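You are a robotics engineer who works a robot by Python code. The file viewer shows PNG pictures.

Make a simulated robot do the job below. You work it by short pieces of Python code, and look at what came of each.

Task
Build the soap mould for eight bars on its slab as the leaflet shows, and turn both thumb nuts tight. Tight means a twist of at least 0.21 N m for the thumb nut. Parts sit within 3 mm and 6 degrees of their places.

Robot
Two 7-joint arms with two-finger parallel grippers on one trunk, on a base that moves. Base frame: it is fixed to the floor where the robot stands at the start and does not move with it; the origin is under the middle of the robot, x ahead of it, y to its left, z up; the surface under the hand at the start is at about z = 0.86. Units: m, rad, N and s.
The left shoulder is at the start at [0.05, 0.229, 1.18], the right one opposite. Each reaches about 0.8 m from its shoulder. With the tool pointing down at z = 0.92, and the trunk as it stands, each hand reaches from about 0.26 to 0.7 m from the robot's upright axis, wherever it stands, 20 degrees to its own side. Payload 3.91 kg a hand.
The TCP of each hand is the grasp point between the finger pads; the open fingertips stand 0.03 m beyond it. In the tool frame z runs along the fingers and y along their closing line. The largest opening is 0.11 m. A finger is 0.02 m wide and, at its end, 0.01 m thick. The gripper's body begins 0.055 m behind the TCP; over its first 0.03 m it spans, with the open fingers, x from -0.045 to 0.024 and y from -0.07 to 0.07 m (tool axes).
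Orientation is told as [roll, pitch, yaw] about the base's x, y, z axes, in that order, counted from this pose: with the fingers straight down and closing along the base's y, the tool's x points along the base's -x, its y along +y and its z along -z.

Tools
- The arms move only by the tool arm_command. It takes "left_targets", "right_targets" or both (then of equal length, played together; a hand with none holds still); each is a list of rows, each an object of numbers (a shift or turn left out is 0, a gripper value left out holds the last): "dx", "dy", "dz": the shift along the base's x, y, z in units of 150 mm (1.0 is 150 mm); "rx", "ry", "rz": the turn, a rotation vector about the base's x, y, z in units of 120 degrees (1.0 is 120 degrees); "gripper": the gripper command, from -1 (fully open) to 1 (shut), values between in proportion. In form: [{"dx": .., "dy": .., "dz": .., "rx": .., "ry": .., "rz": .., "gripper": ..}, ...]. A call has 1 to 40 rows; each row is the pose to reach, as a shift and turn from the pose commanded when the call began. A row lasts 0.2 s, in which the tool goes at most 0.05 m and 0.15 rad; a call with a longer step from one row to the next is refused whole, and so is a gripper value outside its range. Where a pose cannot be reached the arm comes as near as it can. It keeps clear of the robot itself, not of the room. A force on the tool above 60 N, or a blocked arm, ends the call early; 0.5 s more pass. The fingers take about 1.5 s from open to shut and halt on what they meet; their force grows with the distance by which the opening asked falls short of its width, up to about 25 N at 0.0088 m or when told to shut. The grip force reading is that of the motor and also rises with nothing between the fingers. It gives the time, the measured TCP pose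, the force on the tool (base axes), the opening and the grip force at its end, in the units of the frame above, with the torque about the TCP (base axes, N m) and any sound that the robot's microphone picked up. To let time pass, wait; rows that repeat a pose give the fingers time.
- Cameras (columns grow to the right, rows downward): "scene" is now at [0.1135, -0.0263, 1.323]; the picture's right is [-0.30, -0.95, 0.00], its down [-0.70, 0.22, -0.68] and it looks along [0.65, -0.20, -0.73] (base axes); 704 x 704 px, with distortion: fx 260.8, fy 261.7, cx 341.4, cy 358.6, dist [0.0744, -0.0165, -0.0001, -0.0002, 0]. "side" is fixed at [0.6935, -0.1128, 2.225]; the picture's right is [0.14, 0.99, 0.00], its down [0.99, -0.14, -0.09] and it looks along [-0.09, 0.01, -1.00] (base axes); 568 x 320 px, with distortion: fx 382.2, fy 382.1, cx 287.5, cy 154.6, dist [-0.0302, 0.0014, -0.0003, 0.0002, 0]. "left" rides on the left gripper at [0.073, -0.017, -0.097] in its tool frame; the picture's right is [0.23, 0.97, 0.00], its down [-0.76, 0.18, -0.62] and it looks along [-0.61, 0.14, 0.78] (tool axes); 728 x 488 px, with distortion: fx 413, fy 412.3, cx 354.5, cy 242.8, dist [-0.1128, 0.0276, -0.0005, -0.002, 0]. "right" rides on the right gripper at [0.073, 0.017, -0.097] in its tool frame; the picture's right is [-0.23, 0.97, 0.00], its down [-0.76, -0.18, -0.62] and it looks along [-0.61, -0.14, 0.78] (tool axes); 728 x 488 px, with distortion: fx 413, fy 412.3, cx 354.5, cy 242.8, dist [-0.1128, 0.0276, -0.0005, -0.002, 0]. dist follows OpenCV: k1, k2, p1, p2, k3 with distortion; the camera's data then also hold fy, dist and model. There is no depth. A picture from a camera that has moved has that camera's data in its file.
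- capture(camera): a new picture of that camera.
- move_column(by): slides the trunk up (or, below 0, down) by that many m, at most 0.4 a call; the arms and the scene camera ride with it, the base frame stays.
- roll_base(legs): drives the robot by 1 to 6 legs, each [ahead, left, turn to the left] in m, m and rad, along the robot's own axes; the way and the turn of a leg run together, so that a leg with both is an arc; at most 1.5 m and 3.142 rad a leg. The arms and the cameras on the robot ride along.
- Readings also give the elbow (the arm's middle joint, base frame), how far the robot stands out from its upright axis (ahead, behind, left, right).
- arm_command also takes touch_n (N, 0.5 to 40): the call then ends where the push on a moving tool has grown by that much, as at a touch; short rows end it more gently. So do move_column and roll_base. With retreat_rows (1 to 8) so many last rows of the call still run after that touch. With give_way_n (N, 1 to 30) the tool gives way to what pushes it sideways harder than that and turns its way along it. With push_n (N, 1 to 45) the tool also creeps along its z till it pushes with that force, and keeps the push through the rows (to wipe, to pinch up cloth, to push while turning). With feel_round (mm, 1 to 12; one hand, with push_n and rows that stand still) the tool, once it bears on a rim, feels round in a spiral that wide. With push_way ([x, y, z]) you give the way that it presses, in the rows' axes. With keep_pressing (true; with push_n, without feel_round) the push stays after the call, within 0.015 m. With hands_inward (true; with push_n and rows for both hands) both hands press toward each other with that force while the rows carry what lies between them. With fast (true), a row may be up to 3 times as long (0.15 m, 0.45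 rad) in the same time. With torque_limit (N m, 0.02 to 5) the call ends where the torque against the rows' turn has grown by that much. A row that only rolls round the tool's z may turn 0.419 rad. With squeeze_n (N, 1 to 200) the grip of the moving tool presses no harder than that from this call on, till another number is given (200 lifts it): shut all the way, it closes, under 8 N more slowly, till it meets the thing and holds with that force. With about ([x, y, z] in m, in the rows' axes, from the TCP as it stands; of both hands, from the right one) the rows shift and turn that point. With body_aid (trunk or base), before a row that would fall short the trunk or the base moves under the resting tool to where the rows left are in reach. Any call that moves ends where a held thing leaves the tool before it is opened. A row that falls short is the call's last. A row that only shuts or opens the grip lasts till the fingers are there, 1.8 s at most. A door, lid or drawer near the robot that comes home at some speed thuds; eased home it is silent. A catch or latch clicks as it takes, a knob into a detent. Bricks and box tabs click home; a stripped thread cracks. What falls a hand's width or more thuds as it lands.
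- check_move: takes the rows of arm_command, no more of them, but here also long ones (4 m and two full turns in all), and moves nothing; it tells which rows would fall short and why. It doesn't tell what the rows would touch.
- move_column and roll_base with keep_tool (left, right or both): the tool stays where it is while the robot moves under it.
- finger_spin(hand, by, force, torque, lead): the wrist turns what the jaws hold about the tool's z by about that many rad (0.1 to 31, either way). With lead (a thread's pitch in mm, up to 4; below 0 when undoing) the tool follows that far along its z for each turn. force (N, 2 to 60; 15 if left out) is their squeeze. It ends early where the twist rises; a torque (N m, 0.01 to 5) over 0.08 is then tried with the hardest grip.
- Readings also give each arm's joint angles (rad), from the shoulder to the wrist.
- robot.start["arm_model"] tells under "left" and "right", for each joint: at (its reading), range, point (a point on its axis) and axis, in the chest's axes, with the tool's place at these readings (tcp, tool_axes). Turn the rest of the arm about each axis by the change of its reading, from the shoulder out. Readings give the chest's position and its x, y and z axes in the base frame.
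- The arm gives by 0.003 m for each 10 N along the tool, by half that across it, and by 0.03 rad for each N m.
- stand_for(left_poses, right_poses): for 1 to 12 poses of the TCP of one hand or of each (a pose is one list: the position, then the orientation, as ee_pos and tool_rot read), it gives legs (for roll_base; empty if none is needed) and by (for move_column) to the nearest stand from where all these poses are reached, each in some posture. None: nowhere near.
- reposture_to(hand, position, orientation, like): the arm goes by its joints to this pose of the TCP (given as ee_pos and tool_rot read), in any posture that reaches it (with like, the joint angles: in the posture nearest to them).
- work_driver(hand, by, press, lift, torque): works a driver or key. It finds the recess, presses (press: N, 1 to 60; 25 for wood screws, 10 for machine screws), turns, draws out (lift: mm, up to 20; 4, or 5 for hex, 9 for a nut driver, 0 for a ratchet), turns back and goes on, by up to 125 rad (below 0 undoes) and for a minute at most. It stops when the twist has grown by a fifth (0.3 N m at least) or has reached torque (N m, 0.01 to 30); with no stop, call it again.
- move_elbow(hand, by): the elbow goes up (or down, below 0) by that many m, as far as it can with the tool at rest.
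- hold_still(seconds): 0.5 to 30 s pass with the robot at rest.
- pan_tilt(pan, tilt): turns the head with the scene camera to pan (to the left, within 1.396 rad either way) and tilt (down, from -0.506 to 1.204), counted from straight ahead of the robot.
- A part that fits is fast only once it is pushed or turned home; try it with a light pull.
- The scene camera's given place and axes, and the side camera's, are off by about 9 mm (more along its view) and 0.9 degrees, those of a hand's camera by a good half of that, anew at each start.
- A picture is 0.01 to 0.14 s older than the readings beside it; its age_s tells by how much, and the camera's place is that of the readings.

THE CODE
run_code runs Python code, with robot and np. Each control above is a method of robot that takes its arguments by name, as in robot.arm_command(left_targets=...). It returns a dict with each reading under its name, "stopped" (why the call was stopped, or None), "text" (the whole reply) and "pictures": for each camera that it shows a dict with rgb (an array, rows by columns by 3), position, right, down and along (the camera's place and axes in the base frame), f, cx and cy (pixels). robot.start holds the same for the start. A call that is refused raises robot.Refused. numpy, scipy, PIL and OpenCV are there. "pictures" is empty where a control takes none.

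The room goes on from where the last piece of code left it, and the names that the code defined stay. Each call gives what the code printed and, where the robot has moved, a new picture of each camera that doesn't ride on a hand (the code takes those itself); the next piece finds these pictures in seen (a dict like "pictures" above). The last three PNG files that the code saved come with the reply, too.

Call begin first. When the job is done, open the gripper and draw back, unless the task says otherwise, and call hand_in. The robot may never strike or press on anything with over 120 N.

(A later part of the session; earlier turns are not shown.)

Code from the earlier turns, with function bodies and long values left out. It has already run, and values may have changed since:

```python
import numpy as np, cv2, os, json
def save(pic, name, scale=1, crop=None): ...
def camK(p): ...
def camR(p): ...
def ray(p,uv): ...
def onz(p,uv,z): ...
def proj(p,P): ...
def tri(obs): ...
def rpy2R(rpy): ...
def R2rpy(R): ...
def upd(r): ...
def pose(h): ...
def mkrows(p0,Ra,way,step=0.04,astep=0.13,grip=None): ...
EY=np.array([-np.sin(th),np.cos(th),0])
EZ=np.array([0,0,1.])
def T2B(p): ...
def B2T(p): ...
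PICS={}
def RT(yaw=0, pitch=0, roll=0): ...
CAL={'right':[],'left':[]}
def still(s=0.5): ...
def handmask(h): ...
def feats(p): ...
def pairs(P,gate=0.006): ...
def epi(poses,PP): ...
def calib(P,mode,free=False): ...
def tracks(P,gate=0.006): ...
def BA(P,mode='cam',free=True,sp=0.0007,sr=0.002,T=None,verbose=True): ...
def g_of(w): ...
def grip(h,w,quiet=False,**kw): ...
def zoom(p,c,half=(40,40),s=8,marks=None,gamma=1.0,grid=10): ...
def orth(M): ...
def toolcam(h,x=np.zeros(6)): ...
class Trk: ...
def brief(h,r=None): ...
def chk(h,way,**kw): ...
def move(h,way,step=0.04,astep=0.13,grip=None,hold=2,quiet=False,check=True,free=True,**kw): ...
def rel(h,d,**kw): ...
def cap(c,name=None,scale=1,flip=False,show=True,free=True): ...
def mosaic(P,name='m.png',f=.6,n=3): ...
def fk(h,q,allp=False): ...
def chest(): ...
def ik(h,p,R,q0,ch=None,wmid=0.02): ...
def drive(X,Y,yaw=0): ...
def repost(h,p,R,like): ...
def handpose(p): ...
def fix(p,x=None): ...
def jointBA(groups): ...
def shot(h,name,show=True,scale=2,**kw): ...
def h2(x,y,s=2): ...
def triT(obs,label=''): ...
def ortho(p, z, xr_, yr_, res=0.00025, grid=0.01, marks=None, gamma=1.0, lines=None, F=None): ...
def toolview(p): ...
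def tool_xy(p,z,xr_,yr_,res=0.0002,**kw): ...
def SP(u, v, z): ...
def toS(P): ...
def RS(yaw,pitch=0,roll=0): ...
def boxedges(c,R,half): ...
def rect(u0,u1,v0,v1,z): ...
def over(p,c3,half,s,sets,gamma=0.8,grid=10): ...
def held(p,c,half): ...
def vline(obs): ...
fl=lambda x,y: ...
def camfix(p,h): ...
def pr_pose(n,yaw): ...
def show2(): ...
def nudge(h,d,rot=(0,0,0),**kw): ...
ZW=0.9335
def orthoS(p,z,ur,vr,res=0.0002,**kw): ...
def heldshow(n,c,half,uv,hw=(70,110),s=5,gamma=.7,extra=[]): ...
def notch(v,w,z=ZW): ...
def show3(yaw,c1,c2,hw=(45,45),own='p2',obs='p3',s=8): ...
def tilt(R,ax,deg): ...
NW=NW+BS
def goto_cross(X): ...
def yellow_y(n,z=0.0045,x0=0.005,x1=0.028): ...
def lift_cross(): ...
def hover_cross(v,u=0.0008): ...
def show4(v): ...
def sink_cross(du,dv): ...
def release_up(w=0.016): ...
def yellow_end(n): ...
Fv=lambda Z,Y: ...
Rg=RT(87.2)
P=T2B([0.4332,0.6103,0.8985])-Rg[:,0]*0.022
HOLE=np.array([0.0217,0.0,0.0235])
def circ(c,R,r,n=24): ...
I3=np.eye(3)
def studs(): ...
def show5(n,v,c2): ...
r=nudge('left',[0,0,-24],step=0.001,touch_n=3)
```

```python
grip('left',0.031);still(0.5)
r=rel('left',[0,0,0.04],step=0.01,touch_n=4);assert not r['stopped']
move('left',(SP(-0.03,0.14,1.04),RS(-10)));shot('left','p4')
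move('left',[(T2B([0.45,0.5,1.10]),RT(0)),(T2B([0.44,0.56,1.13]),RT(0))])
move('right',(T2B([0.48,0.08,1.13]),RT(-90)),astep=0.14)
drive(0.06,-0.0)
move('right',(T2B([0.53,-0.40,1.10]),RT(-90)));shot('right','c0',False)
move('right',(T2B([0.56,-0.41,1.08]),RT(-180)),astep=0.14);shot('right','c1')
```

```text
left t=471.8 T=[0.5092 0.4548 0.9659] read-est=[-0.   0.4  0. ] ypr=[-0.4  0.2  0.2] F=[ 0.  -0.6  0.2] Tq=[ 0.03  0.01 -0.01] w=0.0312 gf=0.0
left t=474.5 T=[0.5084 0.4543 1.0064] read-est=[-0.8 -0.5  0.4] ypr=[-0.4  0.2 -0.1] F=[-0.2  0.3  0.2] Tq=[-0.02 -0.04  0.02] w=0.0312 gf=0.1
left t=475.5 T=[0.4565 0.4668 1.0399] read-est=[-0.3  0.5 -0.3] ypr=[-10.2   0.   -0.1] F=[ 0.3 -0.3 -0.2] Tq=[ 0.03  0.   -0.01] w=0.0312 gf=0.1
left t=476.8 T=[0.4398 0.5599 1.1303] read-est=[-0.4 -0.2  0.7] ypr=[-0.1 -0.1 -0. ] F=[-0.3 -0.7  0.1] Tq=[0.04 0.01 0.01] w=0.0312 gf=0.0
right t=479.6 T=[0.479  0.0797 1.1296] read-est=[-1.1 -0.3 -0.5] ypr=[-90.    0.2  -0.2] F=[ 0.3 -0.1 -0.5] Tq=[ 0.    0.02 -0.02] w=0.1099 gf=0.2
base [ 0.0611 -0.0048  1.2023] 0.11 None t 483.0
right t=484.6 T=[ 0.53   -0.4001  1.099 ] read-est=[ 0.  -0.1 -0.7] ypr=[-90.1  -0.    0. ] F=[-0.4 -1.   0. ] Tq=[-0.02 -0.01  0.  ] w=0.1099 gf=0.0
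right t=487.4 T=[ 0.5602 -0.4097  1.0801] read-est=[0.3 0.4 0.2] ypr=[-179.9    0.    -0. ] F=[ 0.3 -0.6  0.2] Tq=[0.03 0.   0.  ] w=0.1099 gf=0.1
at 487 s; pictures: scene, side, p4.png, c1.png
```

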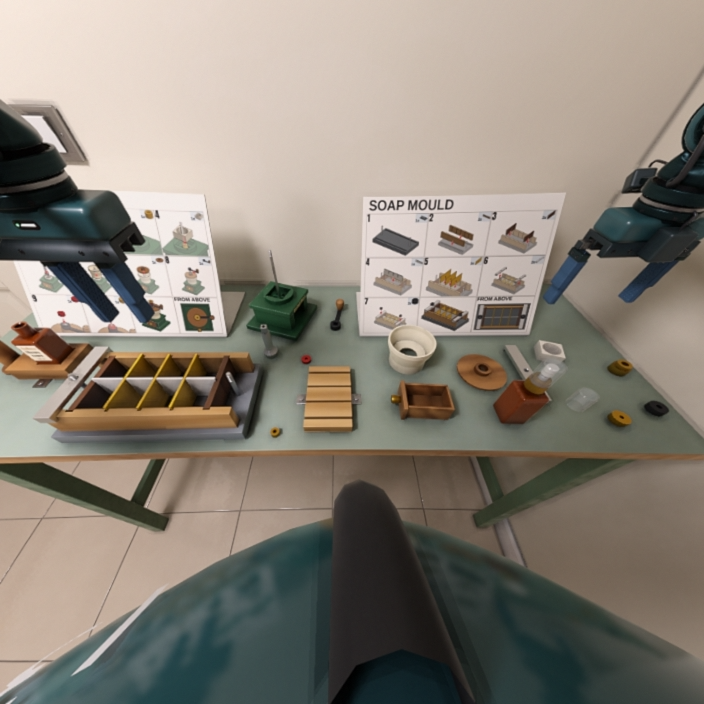

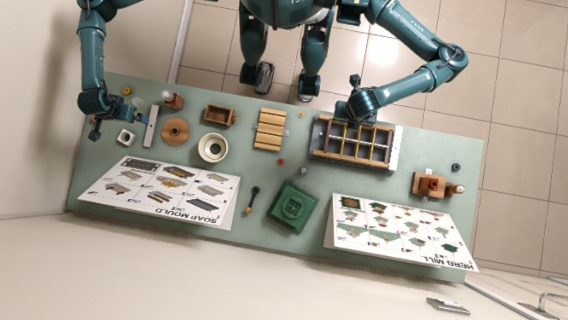

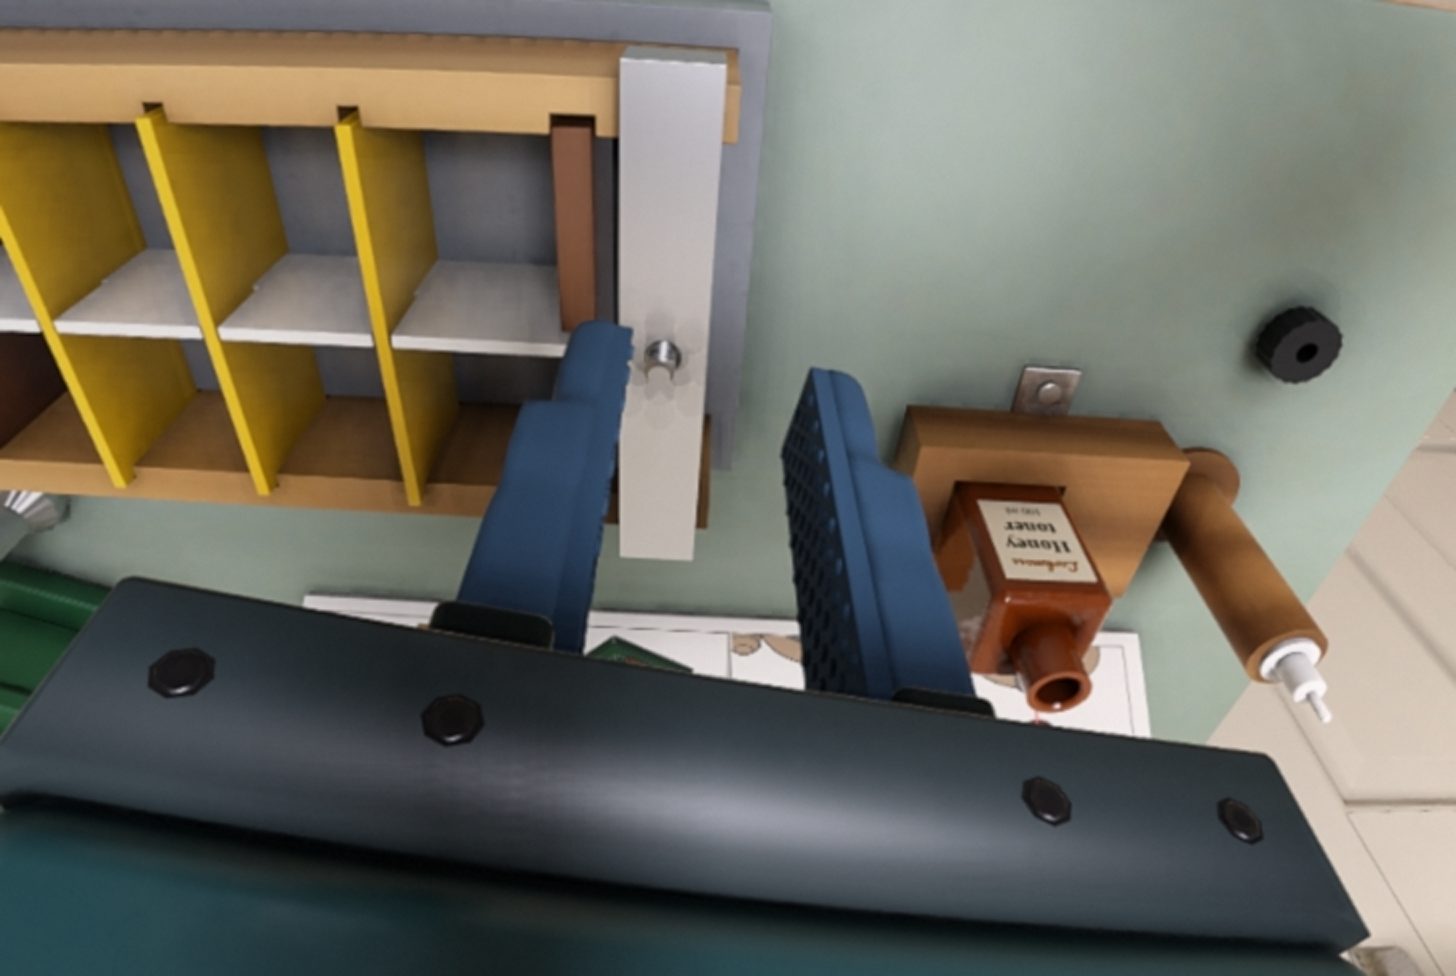

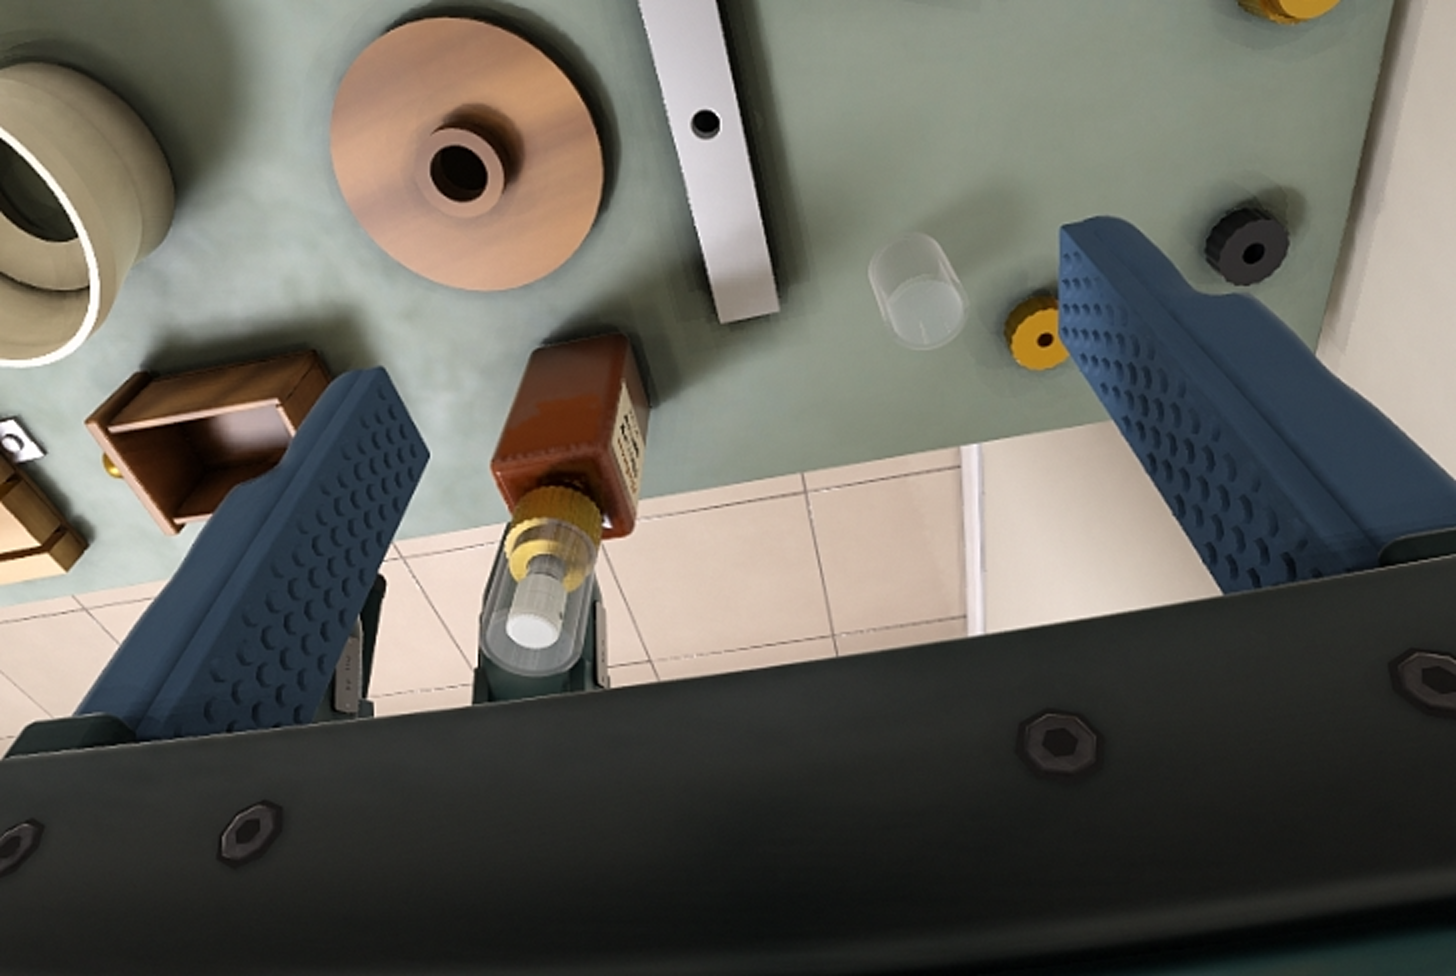

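```python
triT([('c1',h2(706,124)),('wa1',h2(953,46)),('wa3',h2(387,396))],'hole')
pc=fix(CAL['right'][6]);pc3=fix(CAL['right'][4])
triT([('c1',h2(533,640)),(pc,(153/0.6,(627-586)/0.6)),(pc3,((461-437)/0.6,(411-293)/0.6))],'bottle top')
triT([('c1',h2(1252,253)),('wa1',h2(367,142))],'nut R')
save(np.hstack([ortho(n,0.875,(0.42,0.66),(-0.50,-0.33),0.00036) for n in('c1','wa1',pc)]),'o.png')
```

```text
hole [ 0.5527 -0.403   0.8742] [0.0002, 0.0002, 0.0002]
bottle top [ 0.4532 -0.326   1.0042] [0.0027, 0.0012, 0.0028]
nut R [ 0.464  -0.601   0.8743] [0.0005, 0.0005]
at 487 s; pictures: o.png
```

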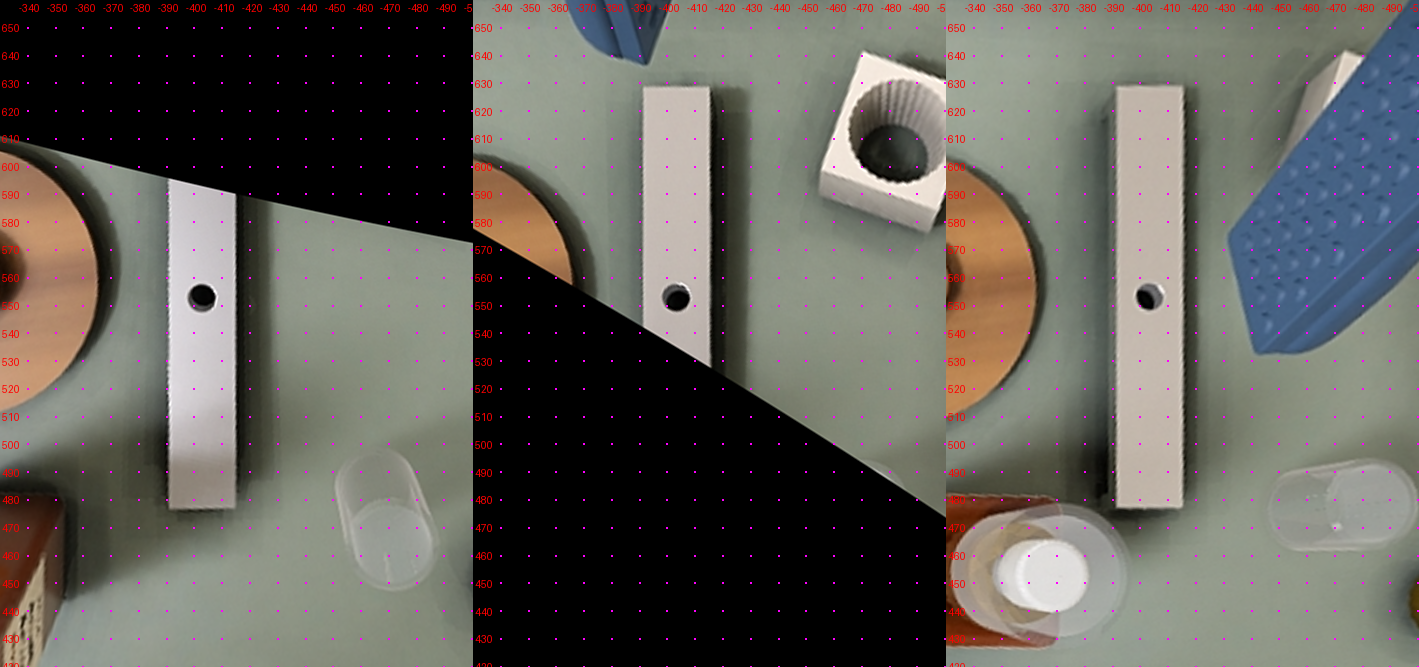

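```python
Rg=RT(-180.1);P=T2B([0.5528,-0.403,0.8985])-Rg[:,0]*0.016
move('right',(P+[0,0,0.16],Rg),grip=g_of(0.035),hold=5)
r=move('right',(P+[0,0,0.04],Rg),step=0.02,touch_n=3);assert not r['stopped'];shot('right','b3',False)
r=move('right',(P,Rg),step=0.01,touch_n=3);assert not r['stopped']
shot('right','b4',False);print(B2T(PICS['b4']['P']))
grip('right',0.0);still(0.5);shot('right','b5',False,free=False)
rel('right',[0,0,0.02],step=0.005);shot('right','b6',False)
save(np.hstack([tool_xy(n,0.0235,(-0.05,0.06),(-0.03,0.03),0.00015) for n in('b4','b5','b6')]),'o.png')
```

```text
right t=488.7 T=[ 0.5365 -0.4029  1.0586] read-est=[-1.   0.2  0.5] ypr=[180.    0.1  -0.1] F=[-0.2 -0.3 -0.2] Tq=[-0.04  0.02  0.01] w=0.0348 gf=0.1
right t=494.1 T=[ 0.5366 -0.4029  0.9386] read-est=[-0.4  0.2  0.2] ypr=[179.9   0.    0. ] F=[-0.6 -0.5 -0.4] Tq=[-0.03  0.03  0.01] w=0.0348 gf=0.1
right t=496.3 T=[ 0.5367 -0.4032  0.899 ] read-est=[-0.5 -1.   2.1] ypr=[179.9   0.    0. ] F=[ 0.4  0.7 -0.3] Tq=[-0.03 -0.02  0.01] w=0.0348 gf=0.0
[ 0.5368 -0.4035  0.8998]
right t=497.1 T=[ 0.5368 -0.4032  0.8991] read-est=[-0.7 -1.   2.1] ypr=[179.9   0.1   0. ] F=[0.6 1.4 0.2] Tq=[-0.02  0.    0.02] w=0.0232 gf=24.5
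right t=499.1 T=[ 0.5367 -0.4032  0.9191] read-est=[-0.6  0.1 -0.1] ypr=[179.9   0.    0. ] F=[ 0.1  0.3 -0.7] Tq=[-0.01  0.01  0.01] w=0.0232 gf=24.7
at 499 s; pictures: scene, side, o.png
```

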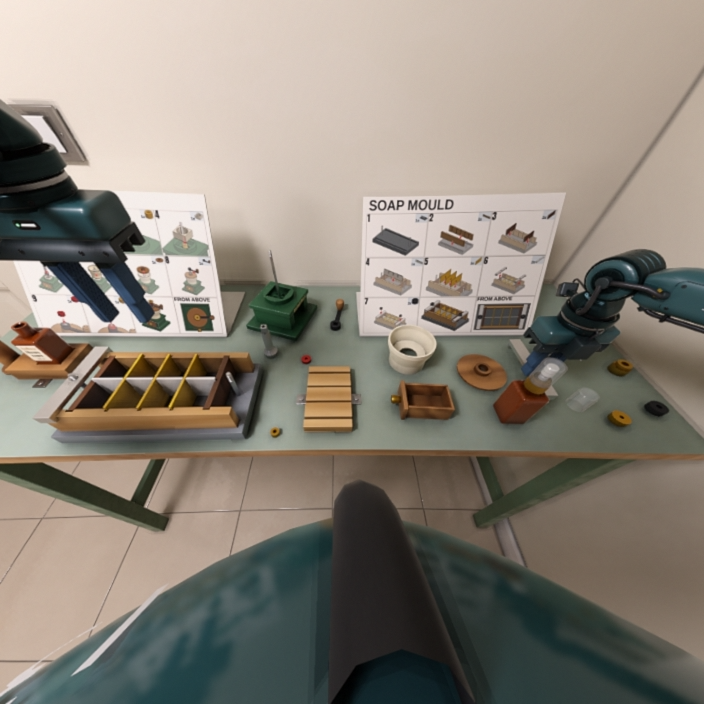

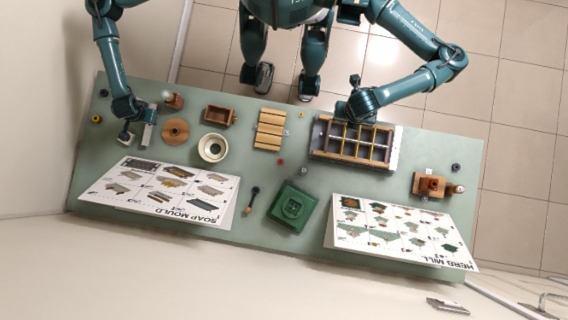

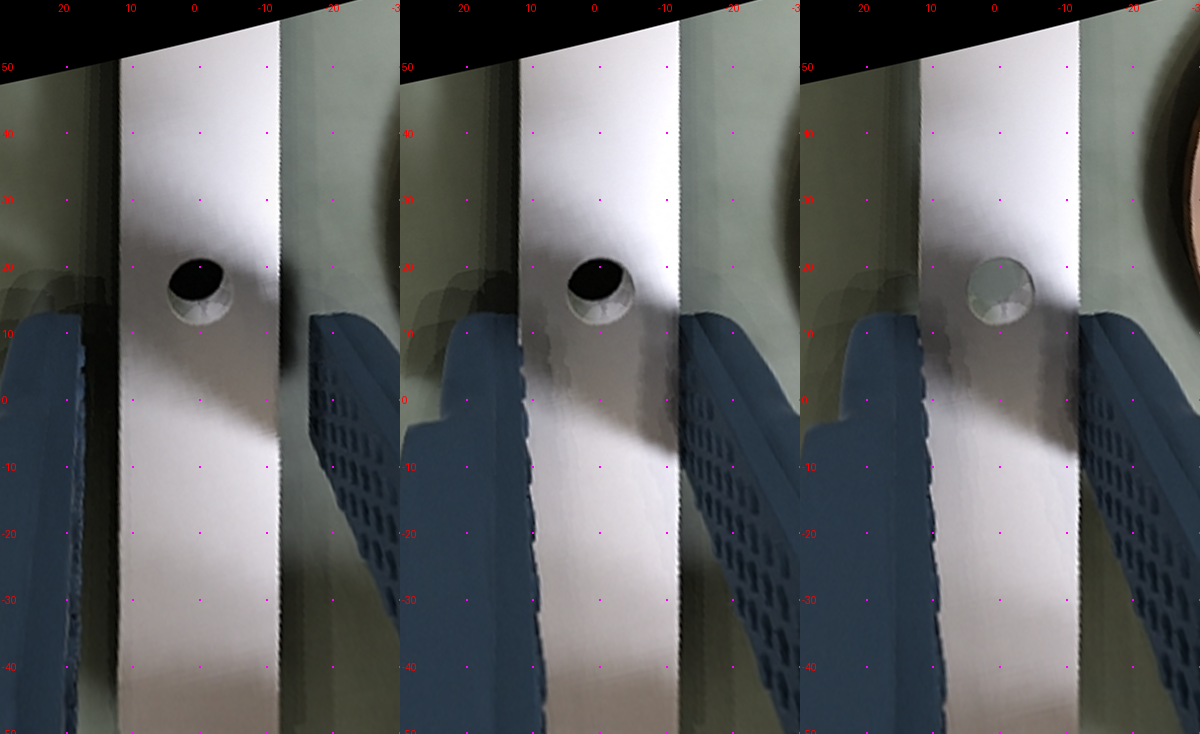

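```python
HOLE=np.array([0.0164,-0.0001,0.0238])
move('right',[(T2B([0.545,-0.405,1.0]),RT(-180)),(T2B([0.55,-0.405,1.11]),RT(-180)),(T2B([0.50,-0.22,1.12]),RT(-180))],step=0.025)
drive(0.04,0.34)
move('right',(SP(-0.0164,-0.129,1.05),RS(-180)),step=0.03)
move('right',(SP(-0.0164,-0.129,1.0),RS(-180)),step=0.02);shot('right','p1',False)
r=move('right',(SP(-0.0164,-0.129,0.9868),RS(-180)),step=0.004,touch_n=3);shot('right','p2')
save(show5('p2',-0.129,SP(-0.056,-0.05,ZW)),'o.png')
```

```text
right t=503.2 T=[ 0.5004 -0.221   1.1203] read-est=[ 0.5 -1.2  0.3] ypr=[179.9   0.    0. ] F=[-0.2 -0.7 -0.4] Tq=[0.01 0.   0.02] w=0.0232 gf=25.2
base [0.0417 0.3394 1.2029] -0.29 None t 506.9
right t=508.2 T=[0.4688 0.198  1.0502] read-est=[-0.7  0.5  0.2] ypr=[179.7   0.    0. ] F=[ 0.5 -0.2 -0.3] Tq=[0.01 0.03 0.01] w=0.0232 gf=24.8
right t=509.4 T=[0.4686 0.1974 1.0004] read-est=[-1.6 -0.2  0.6] ypr=[-180.    0.    0.] F=[ 0.2  0.1 -0.9] Tq=[-0.04  0.02  0.  ] w=0.0232 gf=24.9
right t=510.8 T=[0.4698 0.1975 0.9868] read-est=[ 0.9  0.2 -0.2] ypr=[179.8   0.    0. ] F=[ 0.4  0.3 -0.5] Tq=[-0.03 -0.01  0.02] w=0.0232 gf=24.9
p2 slab mm [ -15.75 -128.4   986.4 ] rot err deg [  0.06  -0.02 179.79]
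hole bottom [   0.63 -128.35  954.58]
at 511 s; pictures: scene, side, p2.png, o.png
```

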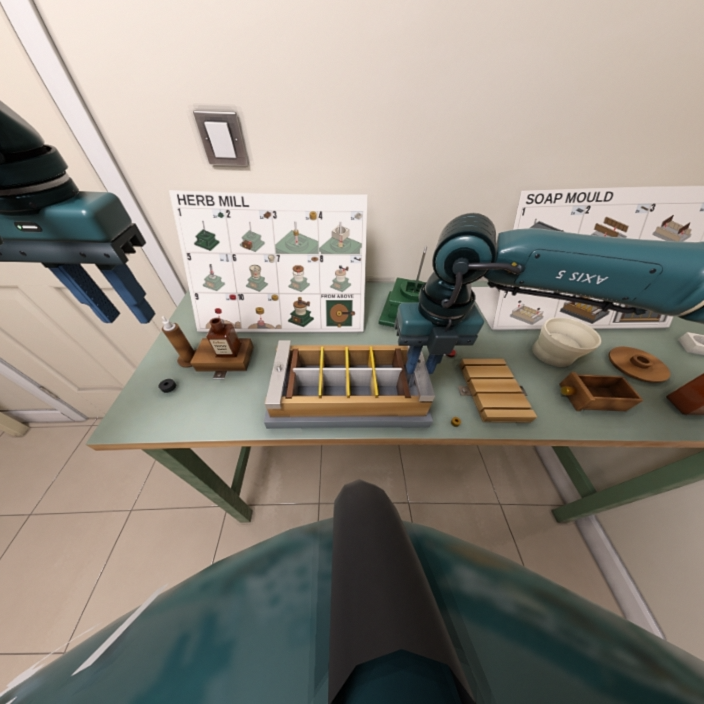

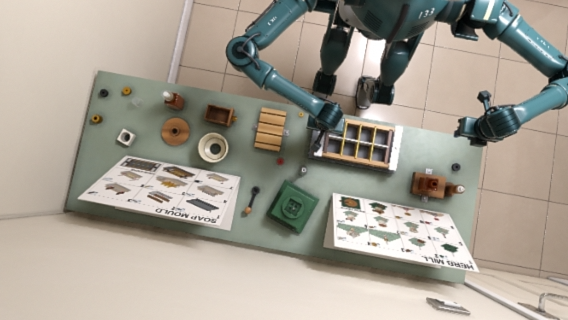

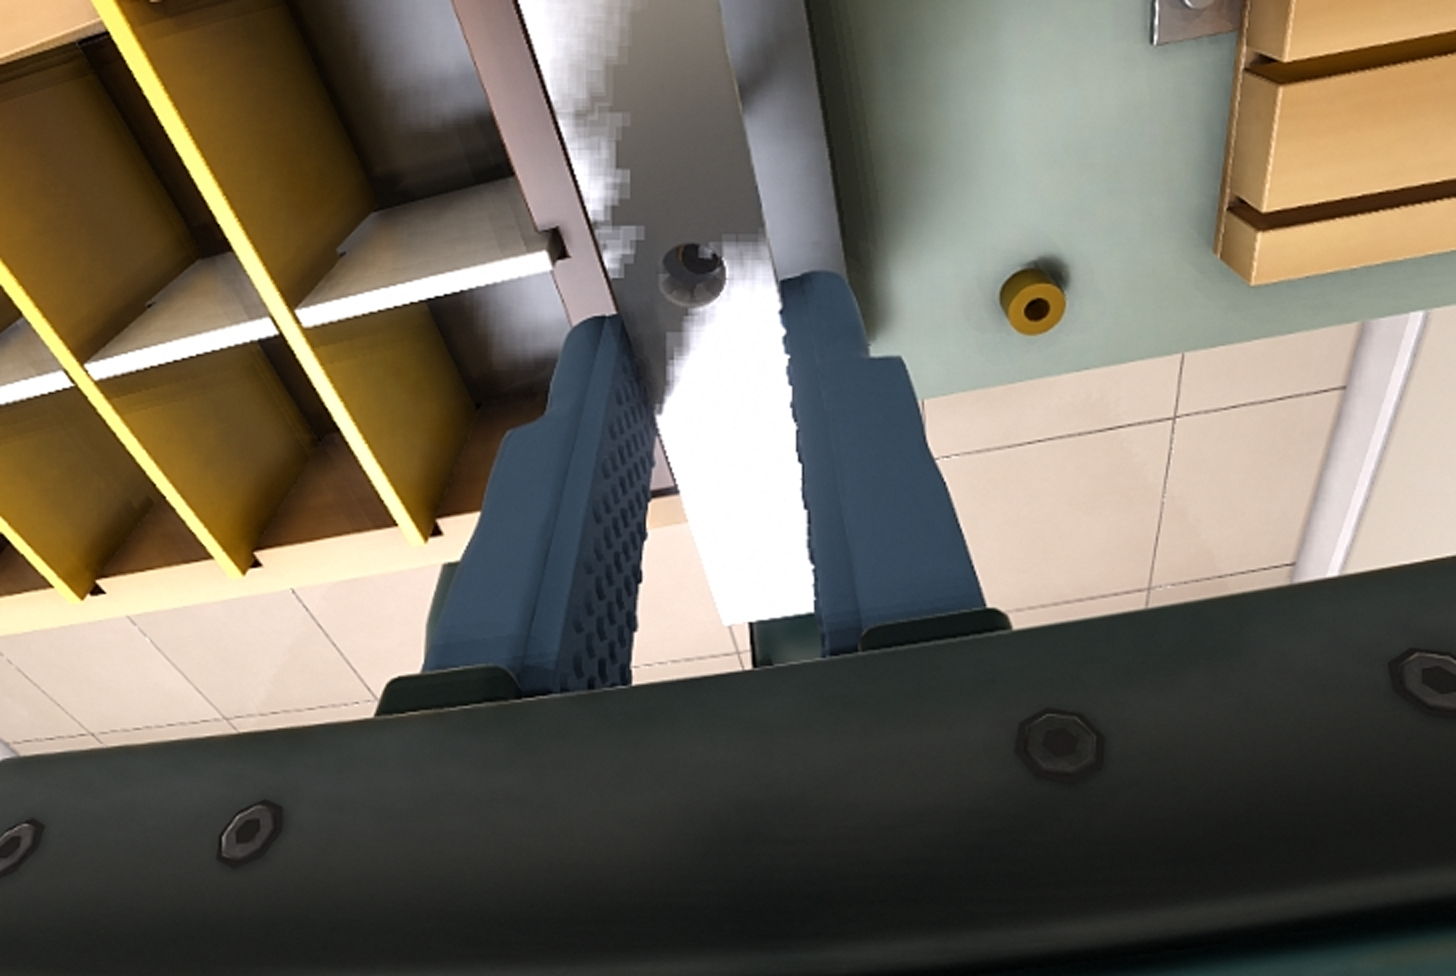

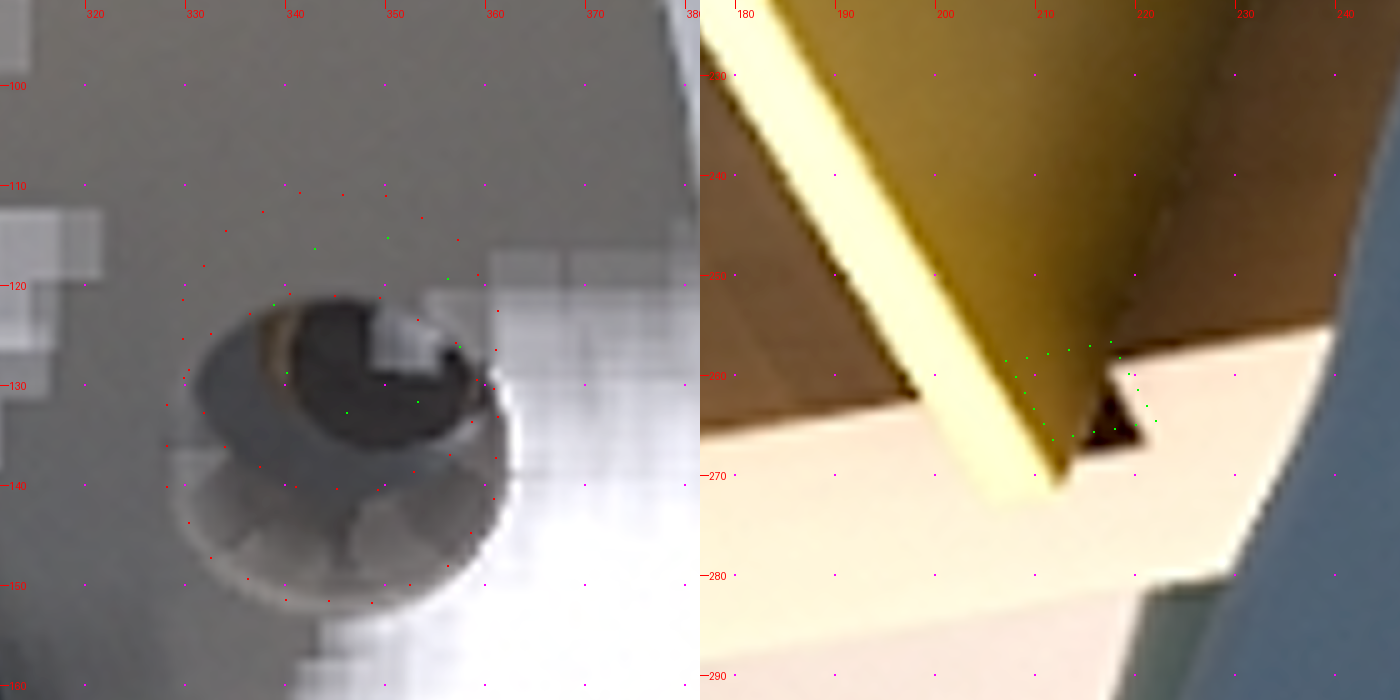

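```python
r=nudge('right',[-1.6,-0.9,-0.5],touch_n=3);shot('right','p2',False)
save(show5('p2',-0.129,SP(-0.056,-0.05,ZW)),'o.png')
r=nudge('right',[0,0,-24],step=0.001,touch_n=3)
shot('right','p2',free=False);pr_pose('p2',-180)
```

```text
right t=511.6 T=[0.4682 0.1966 0.9862] read-est=[ 0.1 -1.2  0.3] ypr=[179.7  -0.   -0. ] F=[ 0.4  1.5 -1. ] Tq=[-0.01  0.02  0.01] w=0.0232 gf=24.9
p2 slab mm [ -17.4  -129.95  986.13] rot err deg [ -0.01  -0.01 179.84]
hole bottom [  -0.99 -129.89  954.34]
right t=516.6 T=[0.4685 0.1968 0.9667] read-est=[0. 0. 0.] ypr=[179.7   0.1   0. ] F=[-1.3 -0.8  0.1] Tq=[ 0.02 -0.07  0.  ] w=0.0232 gf=25.6 STOPPED: stopped in row 23 (right hand): the force on the tool changed by as much as was asked; the commanded pose now lies on the row's line, as far along as the tool got
p2 slab mm [ -17.52 -129.57  966.67] rot err deg [-0.02 -0.09 -0.13]
at 517 s; pictures: scene, side, o.png, p2.png
```

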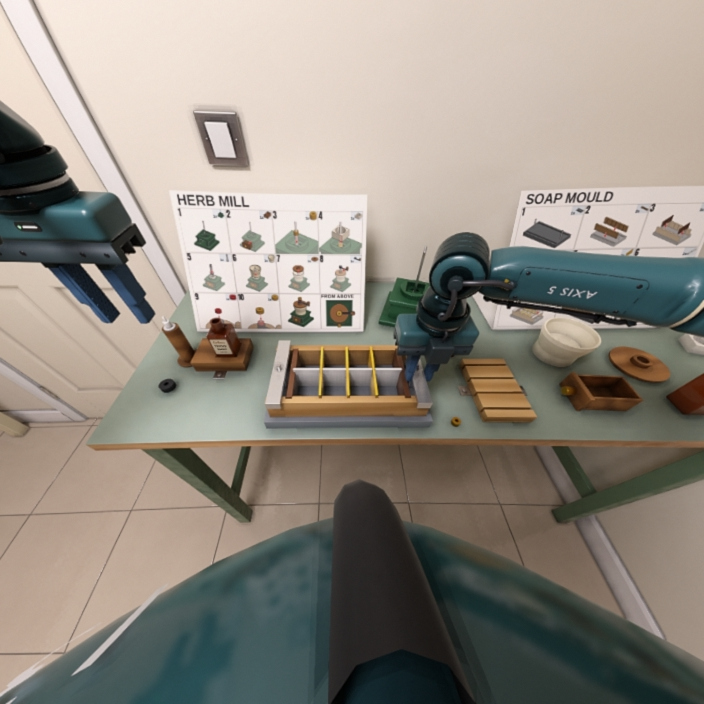

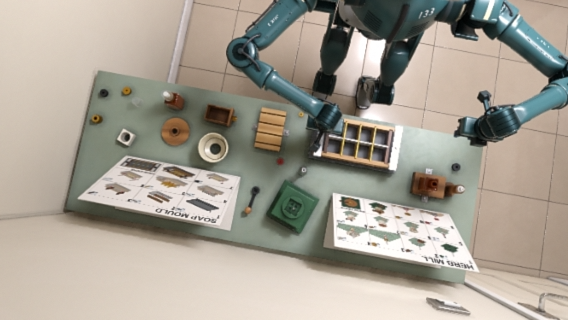

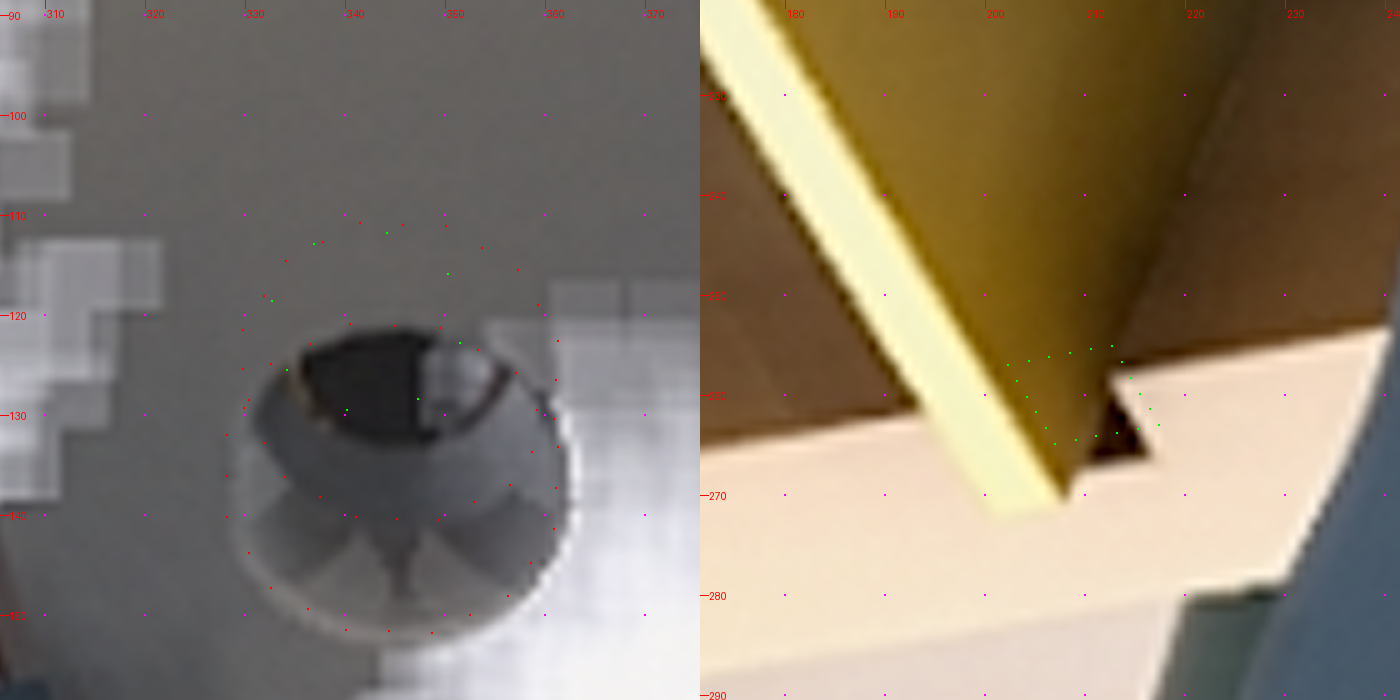

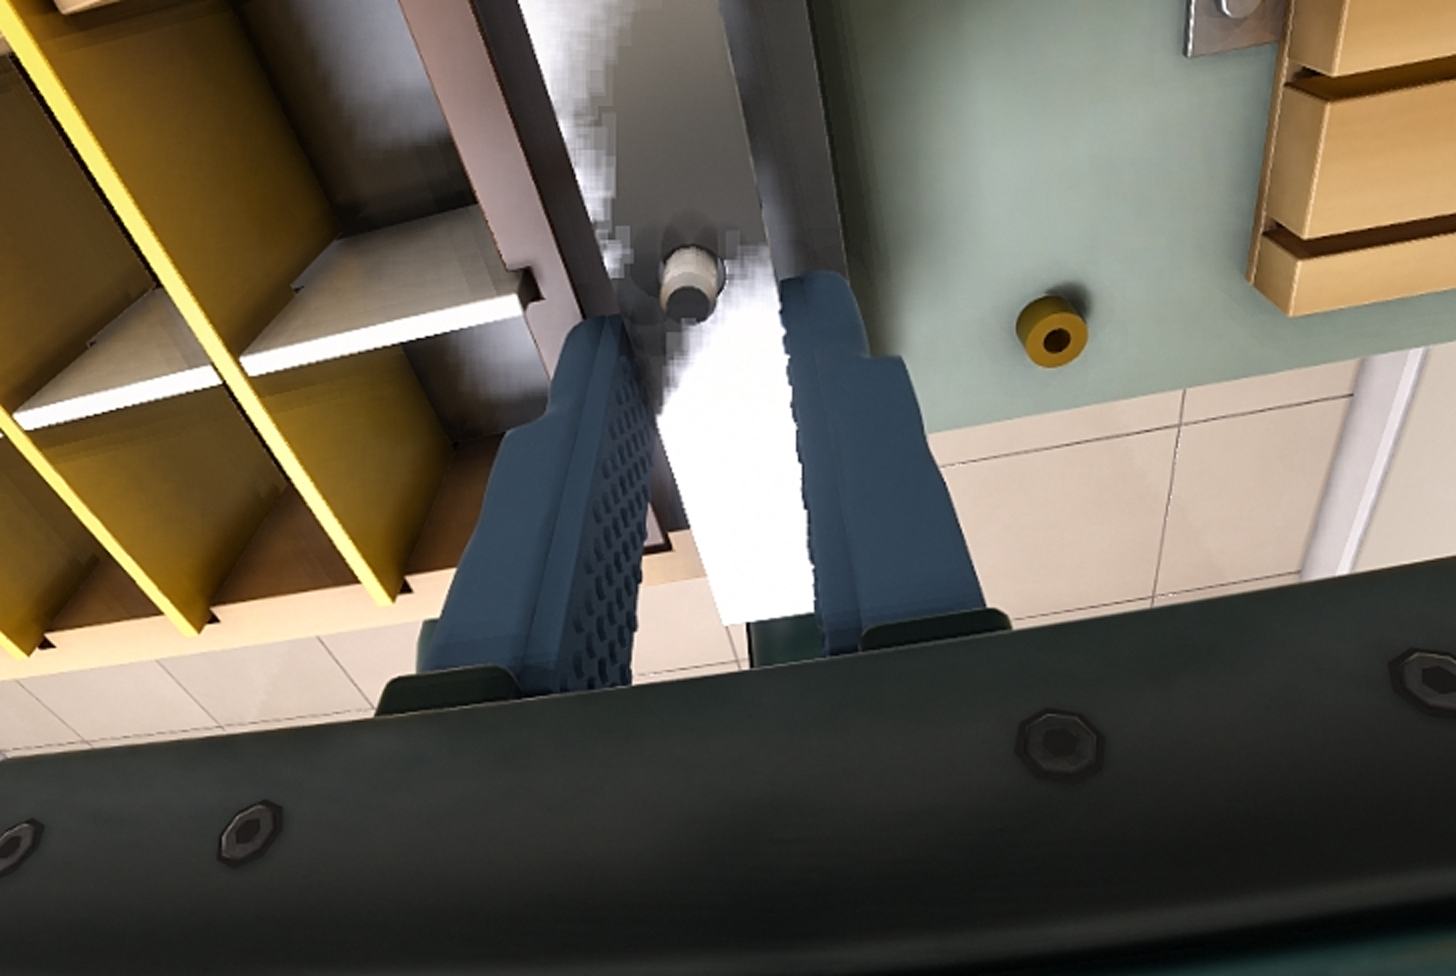

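```python
grip('right',0.031);still(0.5)
r=rel('right',[0,0,0.04],step=0.01,touch_n=4);assert not r['stopped']
move('right',(SP(0.0,-0.13,1.05),RS(-90)),astep=0.14,grip=-1);shot('right','s1',False)
move('right',(SP(-0.03,-0.13,1.04),RS(5)),astep=0.14);shot('right','p4')
move('right',[(T2B([0.45,0.15,1.09]),RT(0)),(T2B([0.44,0.08,1.12]),RT(0))])
P=T2B([0.505,0.6973,0.8935])
move('left',(P+[0,0,0.14],RT(0)),grip=g_of(0.042))
r=move('left',(P+[0,0,0.04],RT(0)),step=0.02,touch_n=3);assert not r['stopped'];shot('left','n1',False)
Fv=lambda Z,Y:SP(-0.003,0,0)[None,None]+Y[...,None]*EY+Z[...,None]*EZ
save(np.hstack([ortho('sl3',0,(0.925,0.96),(0.119,0.139),0.00005,F=Fv,grid=0.005),ortho('sl2',0,(0.925,0.96),(-0.139,-0.119),0.00005,F=Fv,grid=0.005),ortho('m2',0,(0.925,0.96),(-0.139,-0.119),0.00005,F=Fv,grid=0.005)]),'o1.png')
save(ortho('n1',0.8748,(0.47,0.54),(0.66,0.735),0.0001,gamma=.6),'o2.png')
```

```text
right t=517.2 T=[0.4685 0.1968 0.9667] read-est=[-0.1 -0.  -0.1] ypr=[179.7   0.1   0. ] F=[ 0.6 -0.1  0.9] Tq=[ 0.01  0.   -0.02] w=0.0313 gf=0.0
right t=519.9 T=[0.4686 0.1964 1.0068] read-est=[ 0.2 -0.4  0. ] ypr=[179.7   0.1   0. ] F=[-0.1 -0.3 -0.1] Tq=[ 0.02 -0.02  0.01] w=0.0313 gf=0.1
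right t=523.0 T=[0.4866 0.1967 1.0502] read-est=[0.8 0.3 0.3] ypr=[-90.1   0.   -0. ] F=[0.5 0.2 0.1] Tq=[ 0.   -0.03  0.01] w=0.1095 gf=0.1
right t=525.9 T=[0.4553 0.196  1.04  ] read-est=[-0.9 -0.7 -0.1] ypr=[ 4.9 -0.2  0.1] F=[-0.1 -0.4  0.2] Tq=[ 0.   -0.01  0.  ] w=0.1095 gf=0.2
right t=527.3 T=[0.4397 0.0801 1.1203] read-est=[-0.5  0.1  0.6] ypr=[-0.1 -0.  -0.1] F=[-0.6 -0.4  0.3] Tq=[-0.02 -0.01  0.03] w=0.1095 gf=0.0
left t=528.7 T=[0.5062 0.6977 1.0332] read-est=[ 0.9  0.4 -0.3] ypr=[-0.3 -0.   0. ] F=[ 0.1 -0.3 -0.5] Tq=[0.01 0.01 0.  ] w=0.0424 gf=0.1
left t=533.2 T=[0.5046 0.6973 0.9331] read-est=[-0.6 -0.  -0.7] ypr=[ 0.1 -0.1  0. ] F=[0.2 0.1 0.1] Tq=[-0.    0.01  0.04] w=0.0424 gf=0.1
at 533 s; pictures: scene, side, p4.png, o1.png, o2.png
```

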